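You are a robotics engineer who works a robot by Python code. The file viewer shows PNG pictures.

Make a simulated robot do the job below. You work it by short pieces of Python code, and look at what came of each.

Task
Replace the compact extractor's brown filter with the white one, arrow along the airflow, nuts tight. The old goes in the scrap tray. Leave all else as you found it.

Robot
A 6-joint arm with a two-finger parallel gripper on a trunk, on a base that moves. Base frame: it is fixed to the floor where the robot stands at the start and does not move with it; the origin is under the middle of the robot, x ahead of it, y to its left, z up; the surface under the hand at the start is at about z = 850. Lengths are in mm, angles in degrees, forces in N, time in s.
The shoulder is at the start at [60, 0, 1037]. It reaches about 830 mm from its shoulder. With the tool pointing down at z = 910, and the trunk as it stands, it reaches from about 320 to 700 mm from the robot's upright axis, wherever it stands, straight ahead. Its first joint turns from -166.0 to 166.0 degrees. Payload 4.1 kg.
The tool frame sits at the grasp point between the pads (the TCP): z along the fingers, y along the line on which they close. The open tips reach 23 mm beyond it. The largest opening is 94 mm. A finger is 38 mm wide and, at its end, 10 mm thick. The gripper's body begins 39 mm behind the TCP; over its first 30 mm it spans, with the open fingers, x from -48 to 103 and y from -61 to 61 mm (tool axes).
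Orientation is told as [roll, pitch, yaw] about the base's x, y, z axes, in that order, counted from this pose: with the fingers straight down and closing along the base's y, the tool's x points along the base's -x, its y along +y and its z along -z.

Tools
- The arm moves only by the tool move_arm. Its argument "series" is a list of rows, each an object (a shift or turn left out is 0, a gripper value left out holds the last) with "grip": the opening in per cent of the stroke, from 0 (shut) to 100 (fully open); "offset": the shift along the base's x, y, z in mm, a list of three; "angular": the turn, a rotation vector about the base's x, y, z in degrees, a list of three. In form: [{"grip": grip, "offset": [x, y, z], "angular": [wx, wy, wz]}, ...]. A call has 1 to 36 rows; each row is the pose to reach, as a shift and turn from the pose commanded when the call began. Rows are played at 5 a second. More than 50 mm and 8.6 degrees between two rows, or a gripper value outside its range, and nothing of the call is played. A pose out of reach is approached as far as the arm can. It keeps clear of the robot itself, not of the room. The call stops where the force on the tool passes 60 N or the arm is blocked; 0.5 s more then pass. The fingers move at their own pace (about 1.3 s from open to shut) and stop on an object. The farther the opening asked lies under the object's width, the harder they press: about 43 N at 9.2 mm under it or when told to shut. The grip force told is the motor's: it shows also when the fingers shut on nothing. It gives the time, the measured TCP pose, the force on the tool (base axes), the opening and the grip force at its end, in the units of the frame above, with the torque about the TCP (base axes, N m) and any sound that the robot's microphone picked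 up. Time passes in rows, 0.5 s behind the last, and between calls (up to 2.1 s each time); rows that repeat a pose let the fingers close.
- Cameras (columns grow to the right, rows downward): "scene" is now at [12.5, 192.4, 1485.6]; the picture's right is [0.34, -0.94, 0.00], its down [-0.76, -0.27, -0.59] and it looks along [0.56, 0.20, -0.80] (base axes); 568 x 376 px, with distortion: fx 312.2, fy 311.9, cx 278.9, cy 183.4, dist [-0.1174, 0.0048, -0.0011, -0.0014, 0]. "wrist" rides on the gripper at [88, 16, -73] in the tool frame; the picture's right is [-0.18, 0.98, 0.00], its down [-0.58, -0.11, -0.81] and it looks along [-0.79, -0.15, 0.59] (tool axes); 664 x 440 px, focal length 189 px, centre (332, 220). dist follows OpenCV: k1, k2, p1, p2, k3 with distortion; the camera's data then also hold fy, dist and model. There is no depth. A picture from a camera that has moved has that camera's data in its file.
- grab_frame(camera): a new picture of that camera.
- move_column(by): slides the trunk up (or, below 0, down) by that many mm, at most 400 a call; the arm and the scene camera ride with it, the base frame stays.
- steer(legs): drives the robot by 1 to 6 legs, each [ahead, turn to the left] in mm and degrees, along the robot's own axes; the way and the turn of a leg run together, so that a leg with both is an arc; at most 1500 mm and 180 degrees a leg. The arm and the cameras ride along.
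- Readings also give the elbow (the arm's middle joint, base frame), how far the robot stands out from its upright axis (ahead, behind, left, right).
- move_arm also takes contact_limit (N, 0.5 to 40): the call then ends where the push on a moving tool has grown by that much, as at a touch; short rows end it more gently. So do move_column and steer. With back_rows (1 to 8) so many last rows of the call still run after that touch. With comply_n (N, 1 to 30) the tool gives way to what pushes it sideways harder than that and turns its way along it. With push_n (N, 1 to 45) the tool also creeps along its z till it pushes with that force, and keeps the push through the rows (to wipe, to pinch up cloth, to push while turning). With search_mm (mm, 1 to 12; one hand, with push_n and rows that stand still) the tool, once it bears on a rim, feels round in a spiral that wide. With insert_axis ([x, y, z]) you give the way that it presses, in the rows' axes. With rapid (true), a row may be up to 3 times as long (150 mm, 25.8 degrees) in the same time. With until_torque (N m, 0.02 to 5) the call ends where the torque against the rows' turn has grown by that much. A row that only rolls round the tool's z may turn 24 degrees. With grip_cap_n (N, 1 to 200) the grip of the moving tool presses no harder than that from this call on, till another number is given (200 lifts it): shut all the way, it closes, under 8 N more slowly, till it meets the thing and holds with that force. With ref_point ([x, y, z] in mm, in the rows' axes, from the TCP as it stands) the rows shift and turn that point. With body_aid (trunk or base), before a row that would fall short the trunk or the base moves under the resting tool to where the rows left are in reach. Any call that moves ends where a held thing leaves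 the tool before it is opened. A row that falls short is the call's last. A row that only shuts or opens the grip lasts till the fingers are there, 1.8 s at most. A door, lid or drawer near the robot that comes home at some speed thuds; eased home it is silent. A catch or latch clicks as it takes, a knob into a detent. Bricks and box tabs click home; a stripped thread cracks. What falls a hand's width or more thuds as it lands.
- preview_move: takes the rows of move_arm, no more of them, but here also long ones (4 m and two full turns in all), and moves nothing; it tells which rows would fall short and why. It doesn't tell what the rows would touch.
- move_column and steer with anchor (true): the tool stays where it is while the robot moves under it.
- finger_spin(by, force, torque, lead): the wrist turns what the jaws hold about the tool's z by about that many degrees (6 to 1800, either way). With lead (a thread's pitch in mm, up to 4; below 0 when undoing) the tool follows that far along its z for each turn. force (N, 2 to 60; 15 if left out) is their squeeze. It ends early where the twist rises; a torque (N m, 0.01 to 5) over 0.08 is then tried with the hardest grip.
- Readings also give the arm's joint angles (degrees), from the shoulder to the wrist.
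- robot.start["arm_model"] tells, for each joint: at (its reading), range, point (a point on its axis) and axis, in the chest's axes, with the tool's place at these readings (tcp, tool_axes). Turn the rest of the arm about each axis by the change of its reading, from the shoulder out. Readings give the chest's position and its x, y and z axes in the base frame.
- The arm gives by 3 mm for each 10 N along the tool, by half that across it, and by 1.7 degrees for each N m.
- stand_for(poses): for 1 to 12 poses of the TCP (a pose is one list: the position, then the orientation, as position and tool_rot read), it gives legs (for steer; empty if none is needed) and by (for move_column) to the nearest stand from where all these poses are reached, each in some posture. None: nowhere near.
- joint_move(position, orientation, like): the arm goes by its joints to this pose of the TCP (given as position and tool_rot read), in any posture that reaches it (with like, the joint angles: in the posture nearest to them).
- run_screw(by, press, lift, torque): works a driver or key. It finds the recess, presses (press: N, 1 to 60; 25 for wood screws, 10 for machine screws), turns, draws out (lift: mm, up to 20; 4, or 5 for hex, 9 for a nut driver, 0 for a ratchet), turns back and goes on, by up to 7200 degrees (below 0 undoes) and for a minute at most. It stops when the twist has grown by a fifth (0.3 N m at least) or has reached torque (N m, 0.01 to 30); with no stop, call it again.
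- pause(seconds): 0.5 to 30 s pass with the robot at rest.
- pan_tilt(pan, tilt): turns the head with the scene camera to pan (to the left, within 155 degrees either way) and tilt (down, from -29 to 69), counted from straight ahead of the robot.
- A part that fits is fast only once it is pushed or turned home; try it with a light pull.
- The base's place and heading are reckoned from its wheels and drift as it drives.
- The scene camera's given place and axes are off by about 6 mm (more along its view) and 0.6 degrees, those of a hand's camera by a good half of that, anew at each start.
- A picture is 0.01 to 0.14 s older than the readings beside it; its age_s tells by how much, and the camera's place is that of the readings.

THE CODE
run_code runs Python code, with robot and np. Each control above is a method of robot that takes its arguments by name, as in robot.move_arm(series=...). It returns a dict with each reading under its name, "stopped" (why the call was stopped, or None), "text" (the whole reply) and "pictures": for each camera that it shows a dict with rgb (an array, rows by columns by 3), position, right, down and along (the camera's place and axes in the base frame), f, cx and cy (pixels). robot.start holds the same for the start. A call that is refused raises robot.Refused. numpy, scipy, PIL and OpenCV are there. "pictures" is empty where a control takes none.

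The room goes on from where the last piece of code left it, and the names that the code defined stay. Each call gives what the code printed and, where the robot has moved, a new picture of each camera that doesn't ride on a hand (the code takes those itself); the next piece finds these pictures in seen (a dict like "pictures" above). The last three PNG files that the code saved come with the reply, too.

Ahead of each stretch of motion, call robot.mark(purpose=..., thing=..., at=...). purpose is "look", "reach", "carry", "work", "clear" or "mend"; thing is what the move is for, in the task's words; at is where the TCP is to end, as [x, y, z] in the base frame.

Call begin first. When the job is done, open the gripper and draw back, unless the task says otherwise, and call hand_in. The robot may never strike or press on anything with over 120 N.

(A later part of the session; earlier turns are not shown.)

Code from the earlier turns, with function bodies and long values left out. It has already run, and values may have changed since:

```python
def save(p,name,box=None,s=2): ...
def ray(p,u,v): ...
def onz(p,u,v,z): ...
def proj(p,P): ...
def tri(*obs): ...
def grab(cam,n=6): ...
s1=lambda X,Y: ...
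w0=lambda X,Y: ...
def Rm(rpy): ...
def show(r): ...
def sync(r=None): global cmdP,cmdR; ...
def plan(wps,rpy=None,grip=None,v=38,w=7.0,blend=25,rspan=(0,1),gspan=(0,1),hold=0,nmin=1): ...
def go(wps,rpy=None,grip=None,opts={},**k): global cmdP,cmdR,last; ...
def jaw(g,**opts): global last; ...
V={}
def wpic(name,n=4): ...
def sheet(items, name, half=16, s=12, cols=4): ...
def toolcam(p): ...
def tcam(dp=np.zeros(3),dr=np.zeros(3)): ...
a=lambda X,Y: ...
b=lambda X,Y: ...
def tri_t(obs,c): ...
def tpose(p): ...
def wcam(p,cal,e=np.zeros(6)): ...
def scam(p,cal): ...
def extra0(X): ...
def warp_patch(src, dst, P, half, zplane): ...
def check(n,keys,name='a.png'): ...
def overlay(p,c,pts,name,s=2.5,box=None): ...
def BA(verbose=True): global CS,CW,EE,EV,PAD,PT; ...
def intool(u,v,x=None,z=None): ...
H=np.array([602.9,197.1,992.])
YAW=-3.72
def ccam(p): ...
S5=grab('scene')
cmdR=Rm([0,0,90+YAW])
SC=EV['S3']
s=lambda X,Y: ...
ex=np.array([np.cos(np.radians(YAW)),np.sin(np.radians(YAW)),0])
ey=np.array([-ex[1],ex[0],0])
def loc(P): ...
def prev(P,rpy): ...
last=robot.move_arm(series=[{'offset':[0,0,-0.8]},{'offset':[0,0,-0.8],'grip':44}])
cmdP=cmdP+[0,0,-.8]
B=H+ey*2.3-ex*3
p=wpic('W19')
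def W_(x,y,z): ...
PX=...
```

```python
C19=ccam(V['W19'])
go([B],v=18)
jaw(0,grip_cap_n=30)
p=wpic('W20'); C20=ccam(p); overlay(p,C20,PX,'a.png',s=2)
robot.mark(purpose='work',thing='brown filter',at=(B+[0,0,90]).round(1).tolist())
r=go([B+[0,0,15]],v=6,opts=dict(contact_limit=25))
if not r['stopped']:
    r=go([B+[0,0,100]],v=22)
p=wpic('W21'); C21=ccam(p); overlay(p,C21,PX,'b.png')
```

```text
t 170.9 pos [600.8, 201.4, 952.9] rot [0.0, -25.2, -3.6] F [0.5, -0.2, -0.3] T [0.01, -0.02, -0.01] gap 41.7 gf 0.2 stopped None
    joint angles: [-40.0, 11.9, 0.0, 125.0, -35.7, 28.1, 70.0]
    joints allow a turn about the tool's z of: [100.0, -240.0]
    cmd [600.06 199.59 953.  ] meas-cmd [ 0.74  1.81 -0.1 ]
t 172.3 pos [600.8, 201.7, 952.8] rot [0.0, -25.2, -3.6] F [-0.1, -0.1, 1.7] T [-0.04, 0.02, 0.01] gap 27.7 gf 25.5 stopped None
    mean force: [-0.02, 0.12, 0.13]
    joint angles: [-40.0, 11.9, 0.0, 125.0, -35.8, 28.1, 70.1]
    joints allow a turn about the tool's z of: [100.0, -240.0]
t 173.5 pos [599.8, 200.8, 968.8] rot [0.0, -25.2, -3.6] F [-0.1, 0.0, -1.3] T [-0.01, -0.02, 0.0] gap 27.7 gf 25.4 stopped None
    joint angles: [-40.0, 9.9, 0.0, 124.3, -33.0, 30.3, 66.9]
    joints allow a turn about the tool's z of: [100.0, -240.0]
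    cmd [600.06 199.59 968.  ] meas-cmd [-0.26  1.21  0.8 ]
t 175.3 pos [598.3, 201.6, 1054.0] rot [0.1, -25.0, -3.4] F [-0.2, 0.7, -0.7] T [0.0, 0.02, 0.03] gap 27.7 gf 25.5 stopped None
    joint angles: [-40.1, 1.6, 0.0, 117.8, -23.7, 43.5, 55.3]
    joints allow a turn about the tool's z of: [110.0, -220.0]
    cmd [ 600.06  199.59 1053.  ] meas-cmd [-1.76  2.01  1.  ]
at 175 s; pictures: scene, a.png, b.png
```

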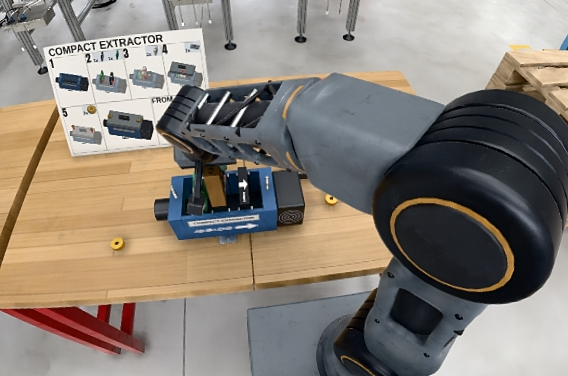

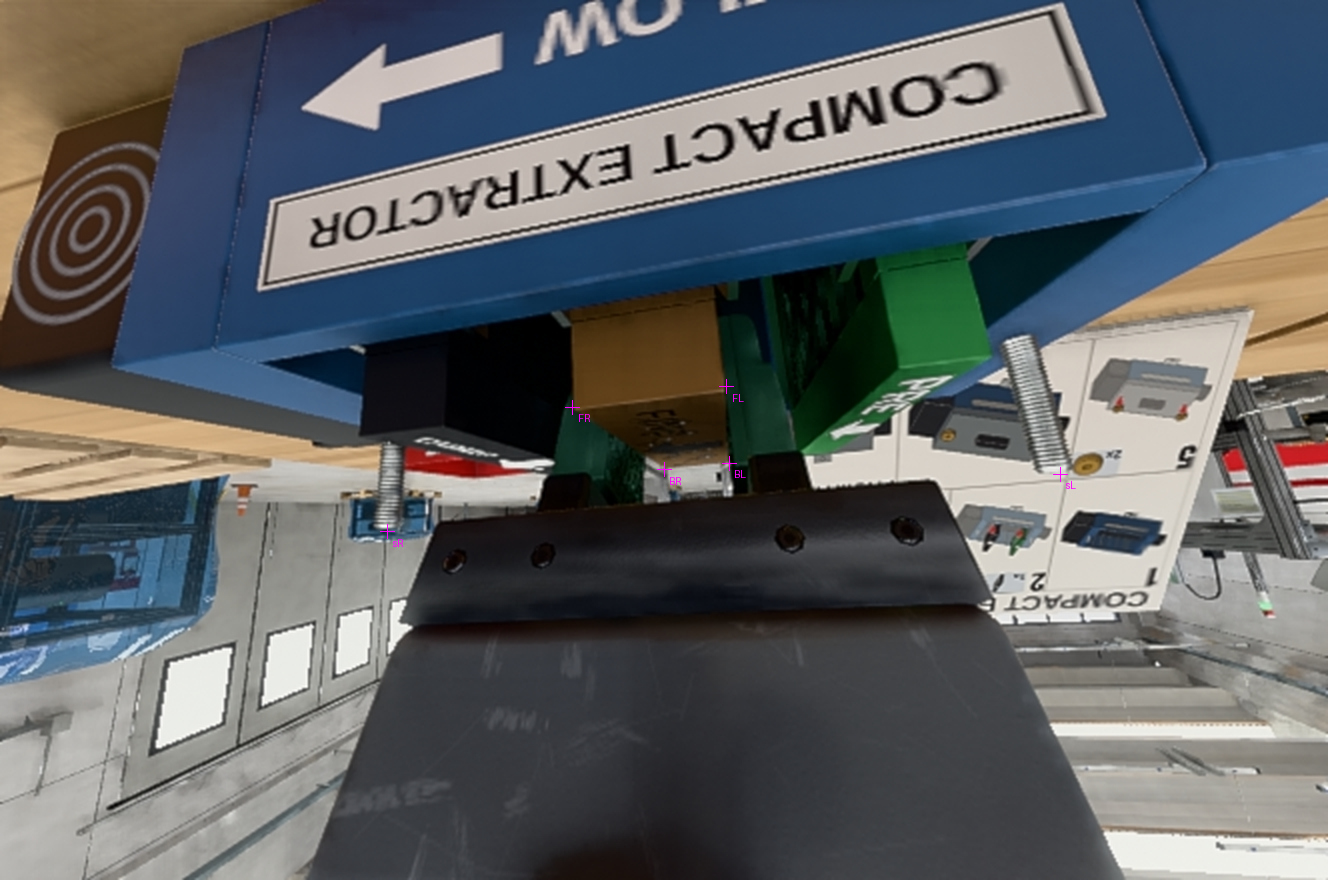

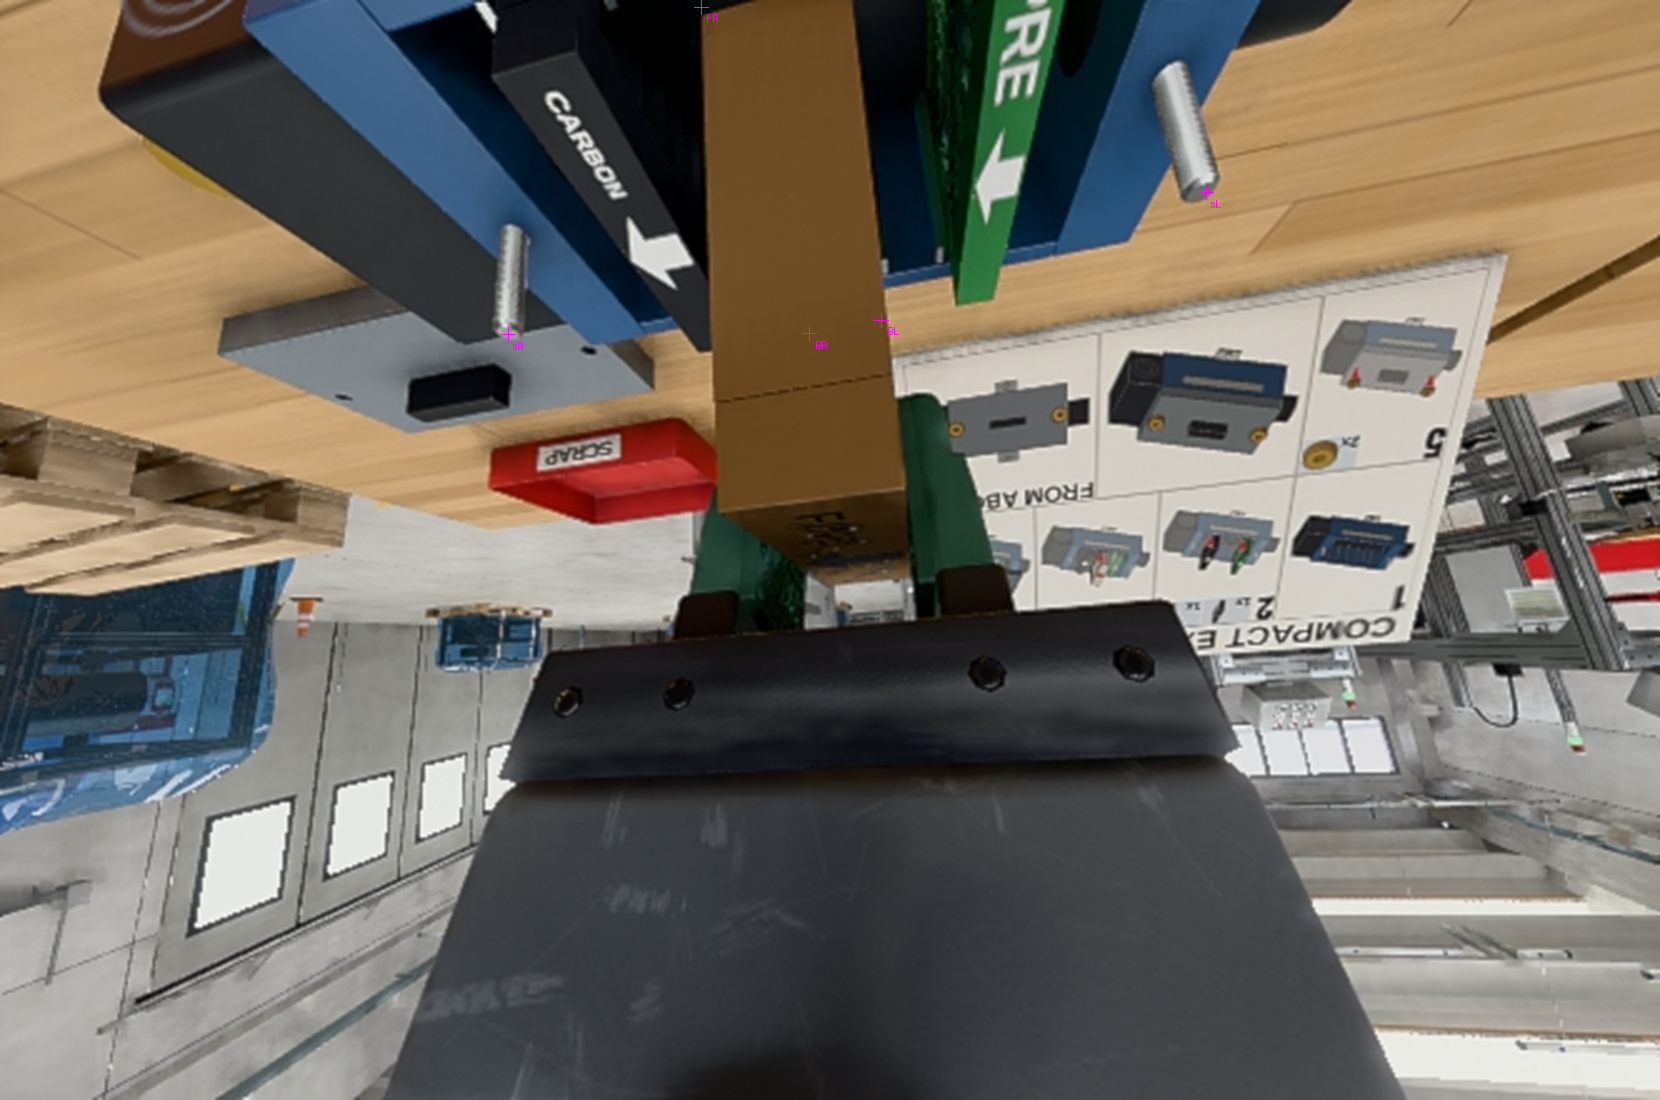

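```python
T=np.array([933,-108,945.])
wps=[[B[0],B[1],1105],[T[0],T[1],1020],[T[0],T[1],957]]
rows,_,_=plan(wps,rpy=[0,-25,-6],blend=30,v=42,rspan=(.15,.9)); t=robot.preview_move(series=rows)['text']; print(t)
if 'every row' in t:
    robot.mark(purpose='carry',thing='brown filter',at=T.tolist())
    go(wps,rpy=[0,-25,-6],blend=30,v=42,rspan=(.15,.9))
    r=go([[T[0],T[1],937]],v=3.5,opts=dict(contact_limit=3))
    p=wpic('W22'); save(p,'a.png',s=2)
    S6=grab('scene'); save(S6,'b.png',box=(145,145,315,250),s=9); V['S6']=S6
```

```text
every row is in reach
t 179.0 pos [932.3, -106.0, 956.7] rot [-0.2, -24.8, -5.8] F [-0.5, 0.3, -1.2] T [0.05, 0.01, 0.02] gap 27.7 gf 24.8 stopped None
    joint angles: [5.1, 60.6, 0.0, 42.3, 1.0, 52.3, -2.9]
    joints allow a turn about the tool's z of: [170.0, -170.0]
    cmd [ 933. -108.  957.] meas-cmd [-0.7  2.  -0.3]
t 180.8 pos [933.2, -105.7, 947.0] rot [-0.2, -25.1, -5.8] F [-0.5, 0.8, -0.2] T [-0.01, -0.05, 0.04] gap 27.7 gf 24.6 stopped stopped in row 6: the force on the tool changed by as much as was asked; the commanded pose now lies on the row's line, as far along as the tool got
    joint angles: [5.1, 61.0, 0.0, 43.4, 1.1, 50.5, -2.9]
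    joints allow a turn about the tool's z of: [170.0, -170.0]
    stopped in row 6: the force on the tool changed by as much as was asked; the commanded pose now lies on the row's line, as far along as the tool got
    cmd [ 933.2 -105.7  947. ] meas-cmd [0. 0. 0.]
at 181 s; pictures: scene, a.png, b.png
```

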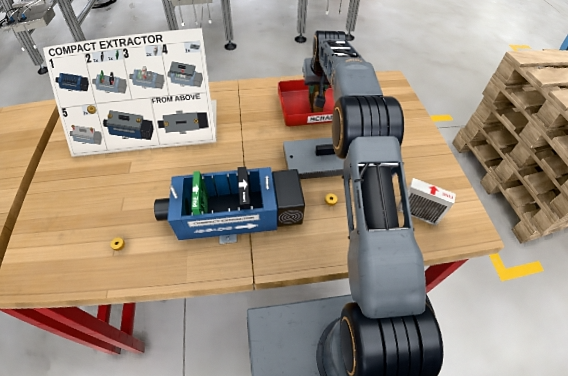

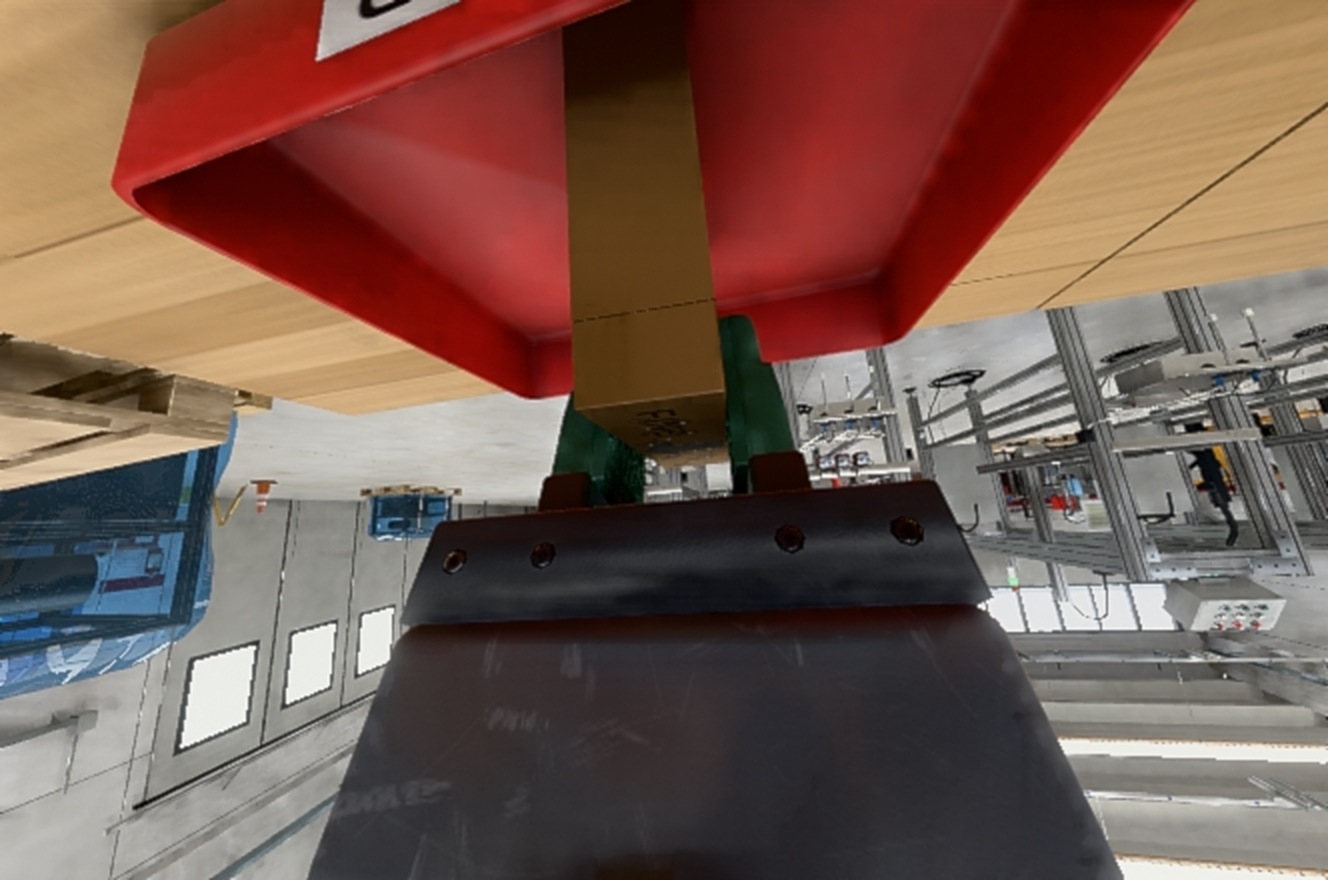

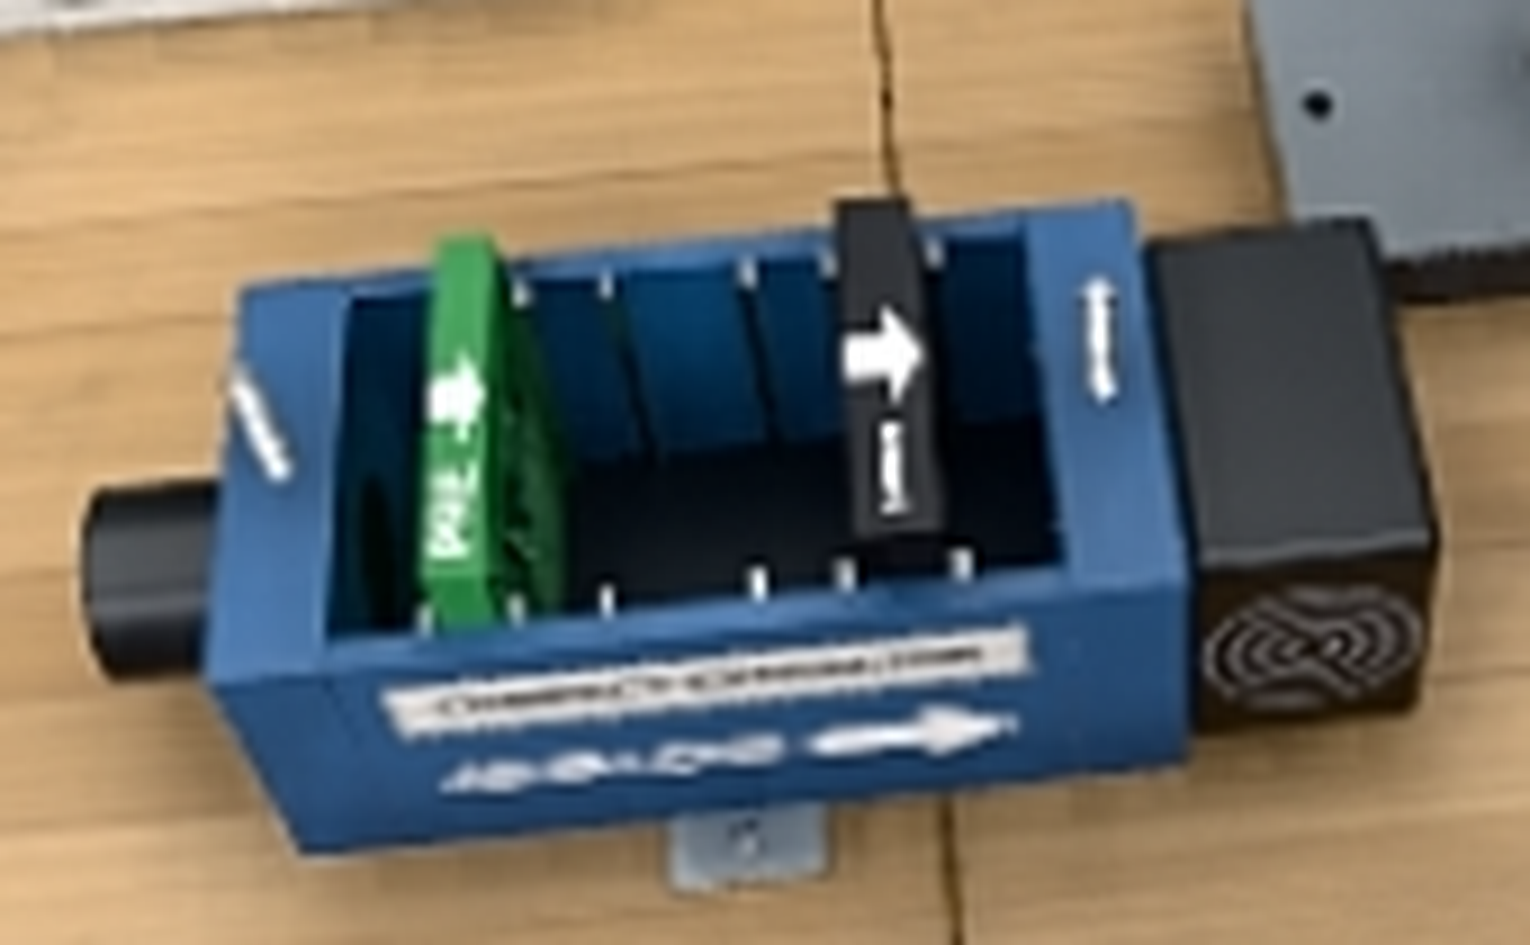

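```python
cmdP=np.array([933,-108,946.7]); cmdR=Rm([0,-25,-6])
cs=np.array([onz(EV['W1'],u,v,948.6) for u,v in [(188,31.8),(192.4,65.6),(284.8,105.2),(289.8,80.5)]]); print(cs)
Nc=cs.mean(0); dl=(cs[2]+cs[3]-cs[0]-cs[1])/2; nyaw=np.degrees(np.arctan2(dl[1],dl[0])); print(Nc,np.linalg.norm(dl),nyaw,'arrow dir',np.degrees(np.arctan2(*(PT['ftip']-Nc)[1::-1])))
robot.mark(purpose='clear',thing='brown filter',at=[915,-108,1010])
jaw(58)
robot.mark(purpose='reach',thing='white filter',at=[float(Nc[0]),float(Nc[1]),952])
go([[912,-106,1030],[Nc[0],Nc[1],1040],[Nc[0],Nc[1],990]],rpy=[0,0,nyaw],blend=45,v=42,rspan=(.12,.9))
p=wpic('W23'); C23=ccam(p); overlay(p,C23,dict(enumerate(cs)),'a.png'); sheet([(str(i),p,*proj(C23,c)) for i,c in enumerate(cs)],'b.png',half=12,s=14)
```

```text
[[ 474.48 -288.05  948.6 ]
 [ 496.98 -305.01  948.6 ]
 [ 556.56 -225.96  948.6 ]
 [ 534.24 -209.4   948.6 ]]
[ 515.57 -257.11  948.6 ] 98.88471956959854 52.884689754810275 arrow dir -35.58953596281131
t 181.5 pos [933.2, -105.6, 946.9] rot [-0.2, -25.1, -5.8] F [0.4, -0.6, 0.7] T [0.02, -0.03, -0.02] gap 54.7 gf 0.1 stopped None
    mean force: [-0.42, -0.04, 0.0]
    joint angles: [5.1, 61.0, 0.0, 43.4, 1.1, 50.5, -2.9]
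    joints allow a turn about the tool's z of: [170.0, -170.0]
t 185.1 pos [514.8, -255.1, 990.4] rot [0.1, 0.2, 52.9] F [0.7, -0.5, 1.4] T [0.03, -0.01, -0.03] gap 54.7 gf 0.1 stopped None
    joint angles: [38.7, 8.1, 0.0, 118.9, -0.2, 53.1, -94.7]
    joints allow a turn about the tool's z of: [260.0, -70.0]
    cmd [ 515.57 -257.11  990.  ] meas-cmd [-0.77  2.01  0.4 ]
at 185 s; pictures: scene, a.png, b.png
```

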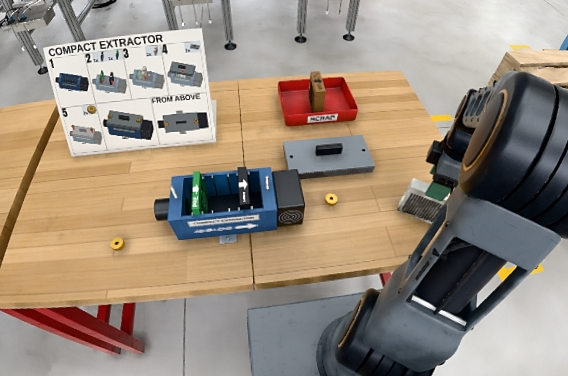

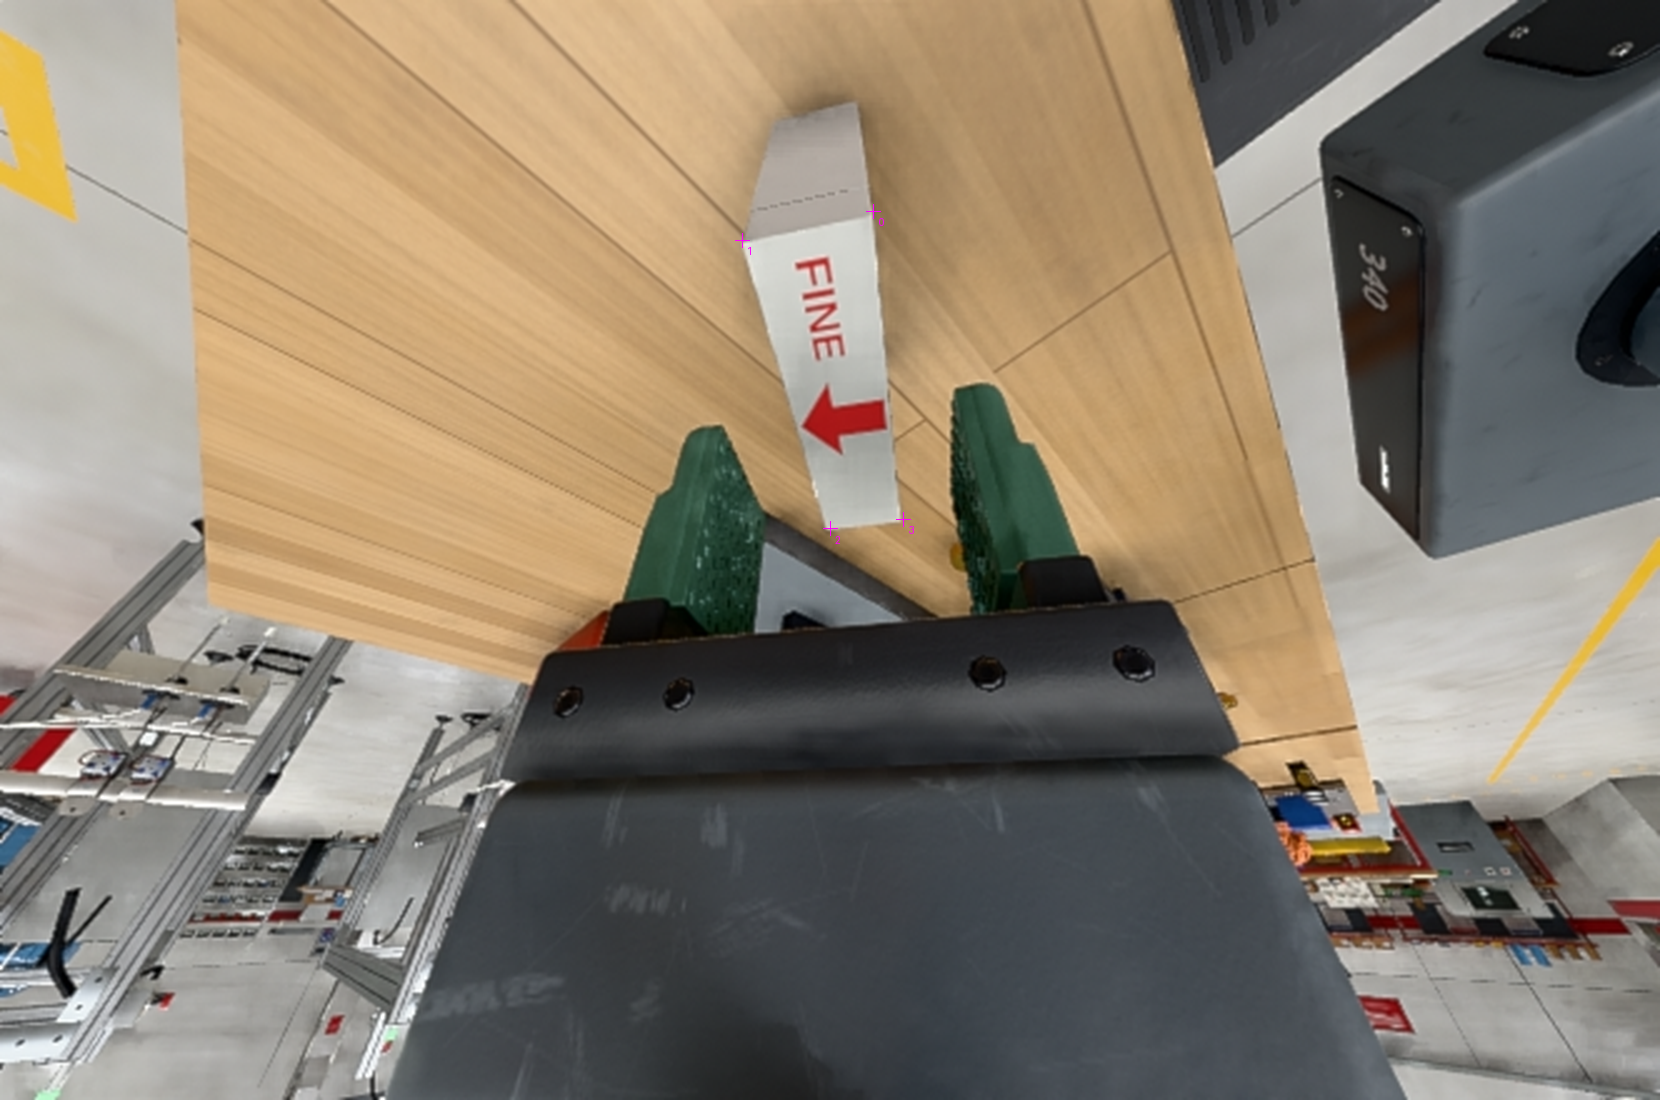

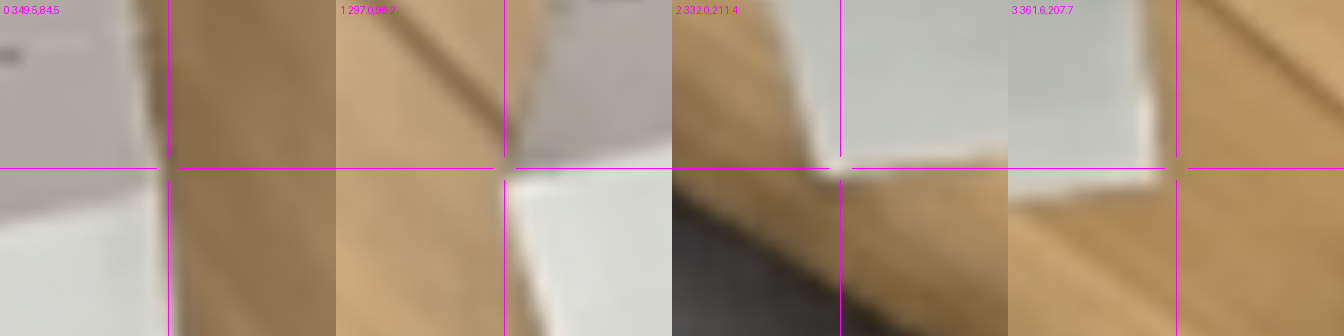

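```python
uv=[(349.1,85.9),(296.7,97.0),(330.4,212.0),(360.4,208.9)]
def rect(c,uv,z):
    cs=np.array([onz(c,u,v,z) for u,v in uv]); dl=(cs[2]+cs[3]-cs[0]-cs[1])/2; dw=(cs[0]+cs[3]-cs[1]-cs[2])/2
    return cs.mean(0),np.degrees(np.arctan2(dl[1],dl[0])),np.linalg.norm(dl),np.linalg.norm(dw)
for z in(948,949,950): print(rect(C23,uv,z))
Nc,nyaw,_,_=rect(C23,uv,949)
go([[Nc[0],Nc[1],952]],rpy=[0,0,nyaw],v=18,grip=46)
jaw(0,grip_cap_n=30)
p=wpic('W24'); C24=ccam(p)
def box(c,yaw,z,hl=49,hw=14):
    R=Rm([0,0,yaw]); return [np.r_[c[:2],z]+R.apply([a*hl,b*hw,0]) for a,b in[(-1,1),(-1,-1),(1,-1),(1,1)]]
cs=box(Nc,nyaw,949)+box(Nc,nyaw,849)[:2]
overlay(p,C24,dict(enumerate(cs)),'a.png'); sheet([(str(i),p,*proj(C24,c)) for i,c in enumerate(cs)],'b.png',half=12,s=14,cols=3)
```

```text
(array([ 517.03, -256.7 ,  948.  ]), np.float64(52.22151341038656), np.float64(99.96352381595186), np.float64(28.39913562745558))
(array([ 516.47, -257.25,  949.  ]), np.float64(52.221513410386585), np.float64(99.08706619015945), np.float64(28.150138412907275))
(array([ 515.92, -257.79,  950.  ]), np.float64(52.22151341038656), np.float64(98.21060856436709), np.float64(27.901141198359074))
t 186.4 pos [515.8, -255.8, 952.8] rot [0.1, 0.2, 52.5] F [-0.5, 0.8, 0.4] T [0.02, 0.02, -0.01] gap 43.7 gf 0.1 stopped None
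    joint angles: [38.6, 12.2, 0.0, 121.1, -0.3, 46.8, -94.1]
    joints allow a turn about the tool's z of: [260.0, -70.0]
    cmd [ 516.47 -257.25  952.  ] meas-cmd [-0.67  1.45  0.8 ]
t 188.1 pos [515.9, -255.8, 952.4] rot [0.1, 0.2, 52.5] F [-1.2, -1.4, 0.4] T [-0.02, -0.02, -0.01] gap 27.5 gf 25.8 stopped None
    mean force: [0.0, -0.05, 0.15]
    joint angles: [38.6, 12.3, 0.0, 121.1, -0.3, 46.7, -94.1]
    joints allow a turn about the tool's z of: [260.0, -70.0]
at 188 s; pictures: scene, a.png, b.png
```

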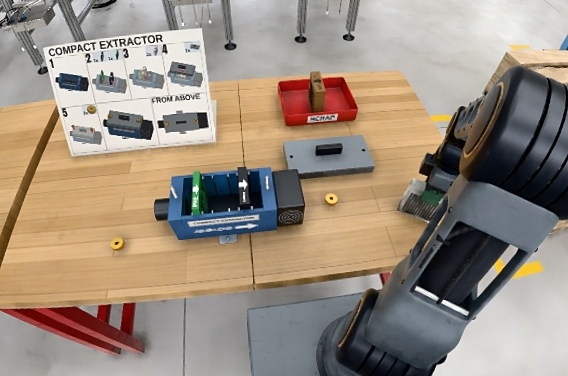

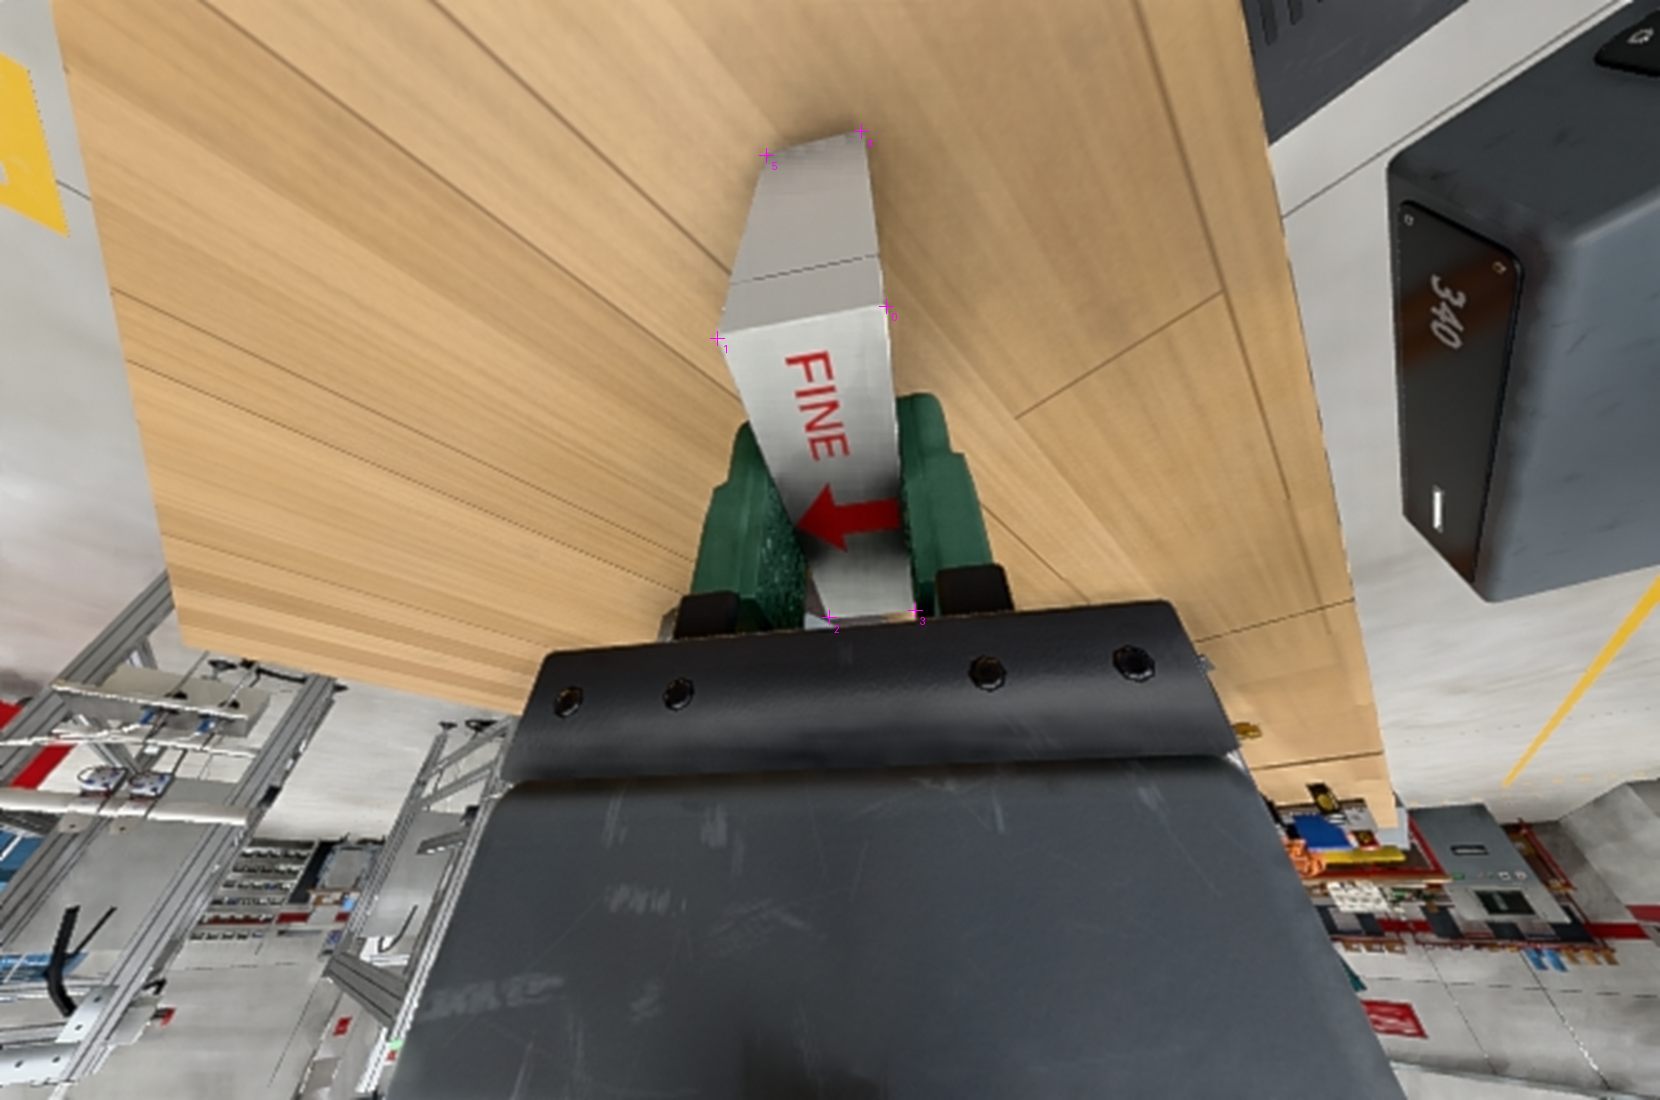

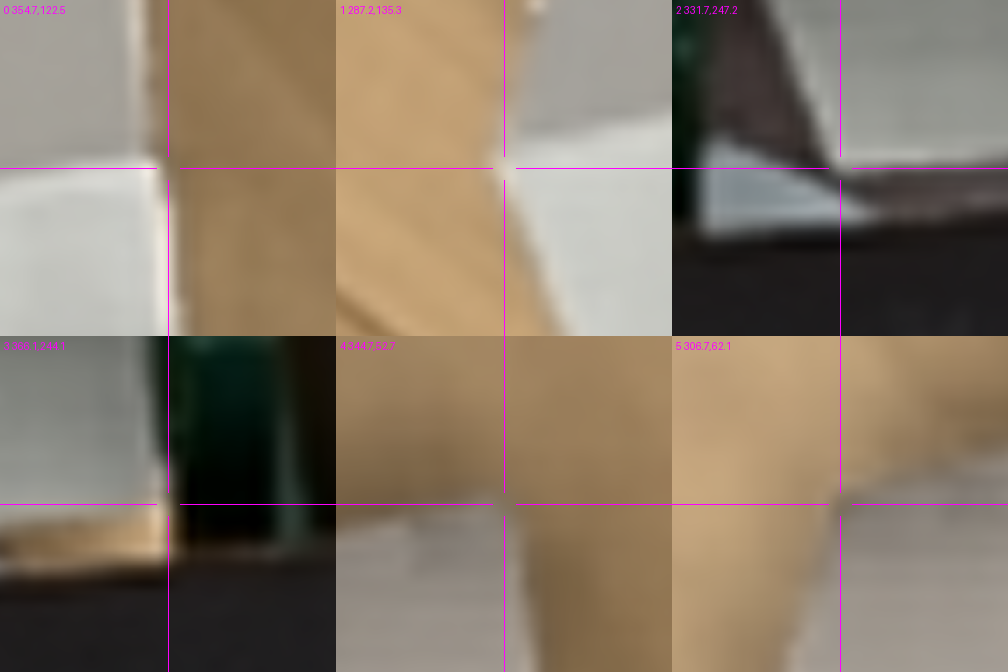

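```python
SL=H+ey*2.3; SL[2]=962
wps=[[Nc[0],Nc[1],1075],[SL[0],SL[1],1125],[SL[0],SL[1],1051]]
rows,_,_=plan(wps,rpy=[0,0,YAW],blend=45,v=42,rspan=(.08,.85)); t=robot.preview_move(series=rows)['text']; print(t)
if 'every row' in t:
    robot.mark(purpose='carry',thing='white filter',at=SL.round(1).tolist())
    go(wps,rpy=[0,0,YAW],blend=45,v=42,rspan=(.08,.85))
    p=wpic('W25'); C25=ccam(p)
    P2={'b0':W_(-49,16.3,948),'b1':W_(-49,-11.7,948),'s0':W_(-49,16.3,940),'s1':W_(-49,-11.7,940),'sR':PX['sR'],'sL':PX['sL'],'hFL':W_(-57,112.4,940),'hFR':W_(-57,-112.4,940),'hBR':W_(57,-112.4,940),'hBL':W_(57,112.4,940)}
    overlay(p,C25,P2,'a.png'); overlay(p,C25,P2,'b.png',s=14,box=(280,25,380,95))
    S7=grab('scene'); save(S7,'c.png',box=(145,130,315,250),s=8)
```

```text
every row is in reach
t 192.1 pos [602.0, 201.6, 1050.0] rot [0.2, 0.0, -3.6] F [-0.5, -0.4, -1.1] T [-0.04, 0.01, -0.01] gap 27.5 gf 25.3 stopped None
    joint angles: [-33.1, 11.4, 0.0, 103.2, 0.2, 65.3, 33.5]
    joints allow a turn about the tool's z of: [130.0, -200.0]
    cmd [ 603.05  199.4  1051.  ] meas-cmd [-1.05  2.2  -1.  ]
at 192 s; pictures: scene, a.png, b.png, c.png
```

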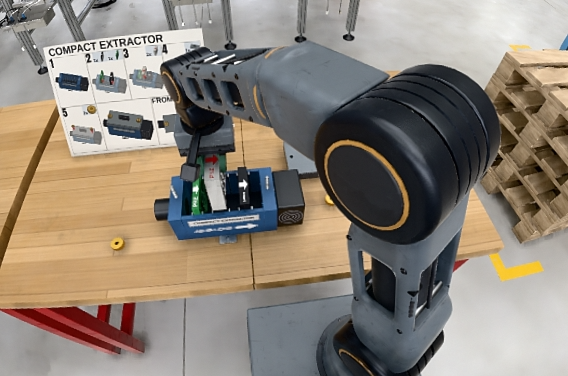

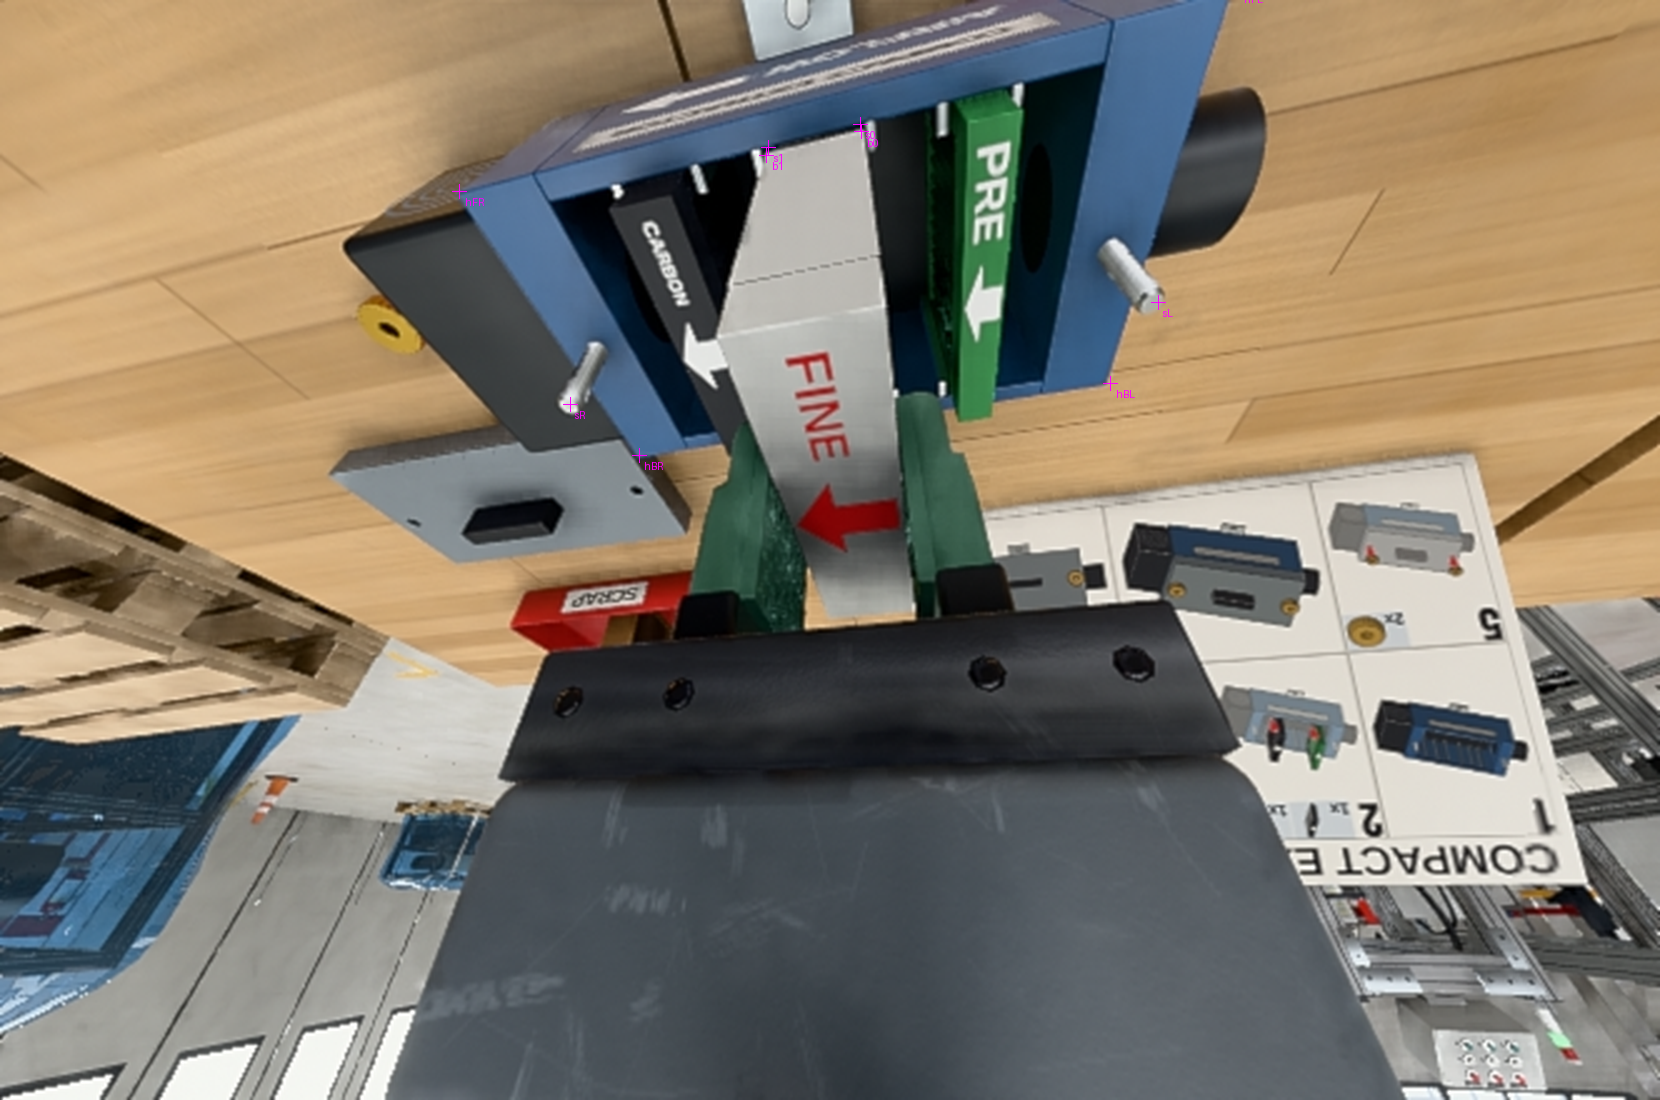

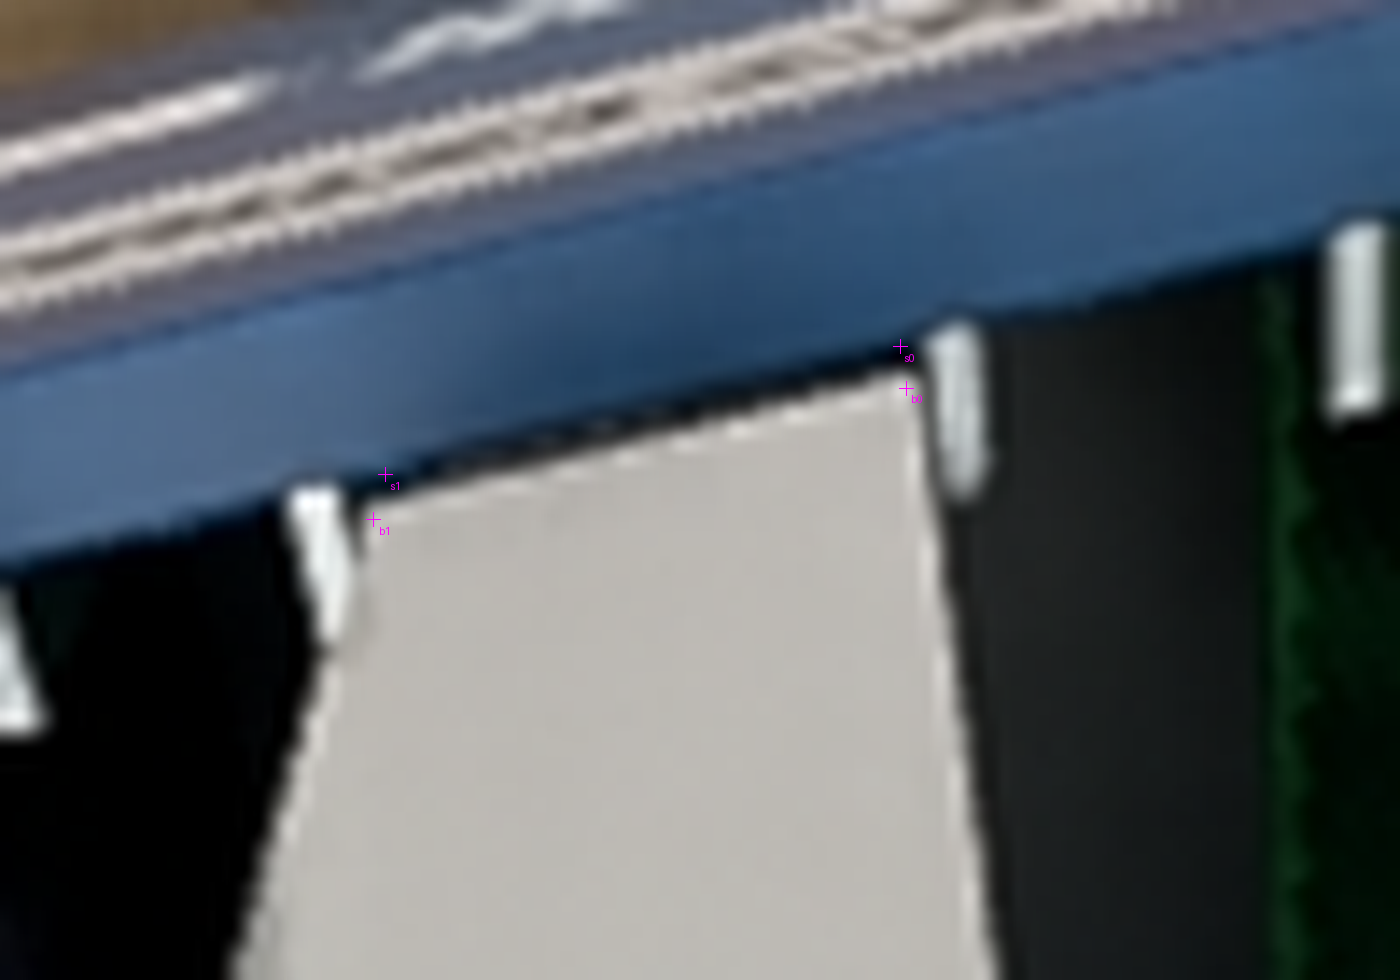

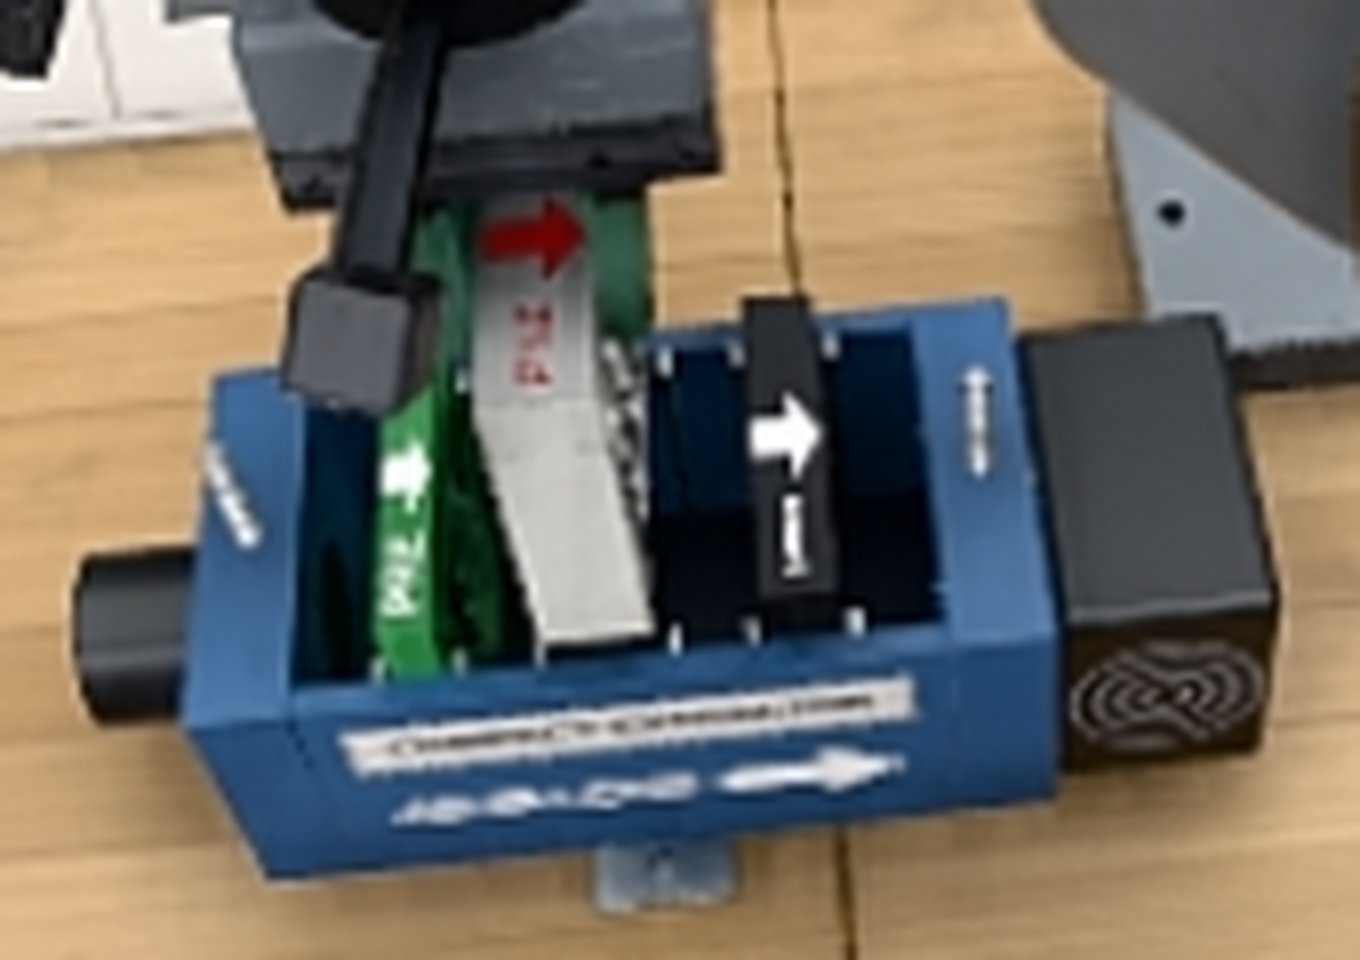

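```python
S2_=SL+ex*0.8-ey*0.3
robot.mark(purpose='work',thing='white filter',at=S2_.round(1).tolist())
r=go([[S2_[0],S2_[1],1046],[S2_[0],S2_[1],956]],v=5,blend=2,opts=dict(contact_limit=6))
p=wpic('W26'); save(p,'a.png',s=2.5)
```

```text
t 197.1 pos [603.6, 201.4, 962.2] rot [0.1, 0.1, -3.6] F [1.1, -0.3, 1.1] T [-0.05, 0.02, 0.02] gap 27.5 gf 25.0 stopped stopped in row 22: the force on the tool changed by as much as was asked; the commanded pose now lies on the row's line, as far along as the tool got
    joint angles: [-33.0, 18.7, 0.0, 109.9, 0.1, 51.5, 33.3]
    joints allow a turn about the tool's z of: [140.0, -200.0]
    stopped in row 22: the force on the tool changed by as much as was asked; the commanded pose now lies on the row's line, as far along as the tool got
    cmd [603.6 201.4 962.2] meas-cmd [0. 0. 0.]
at 197 s; pictures: scene, a.png
```

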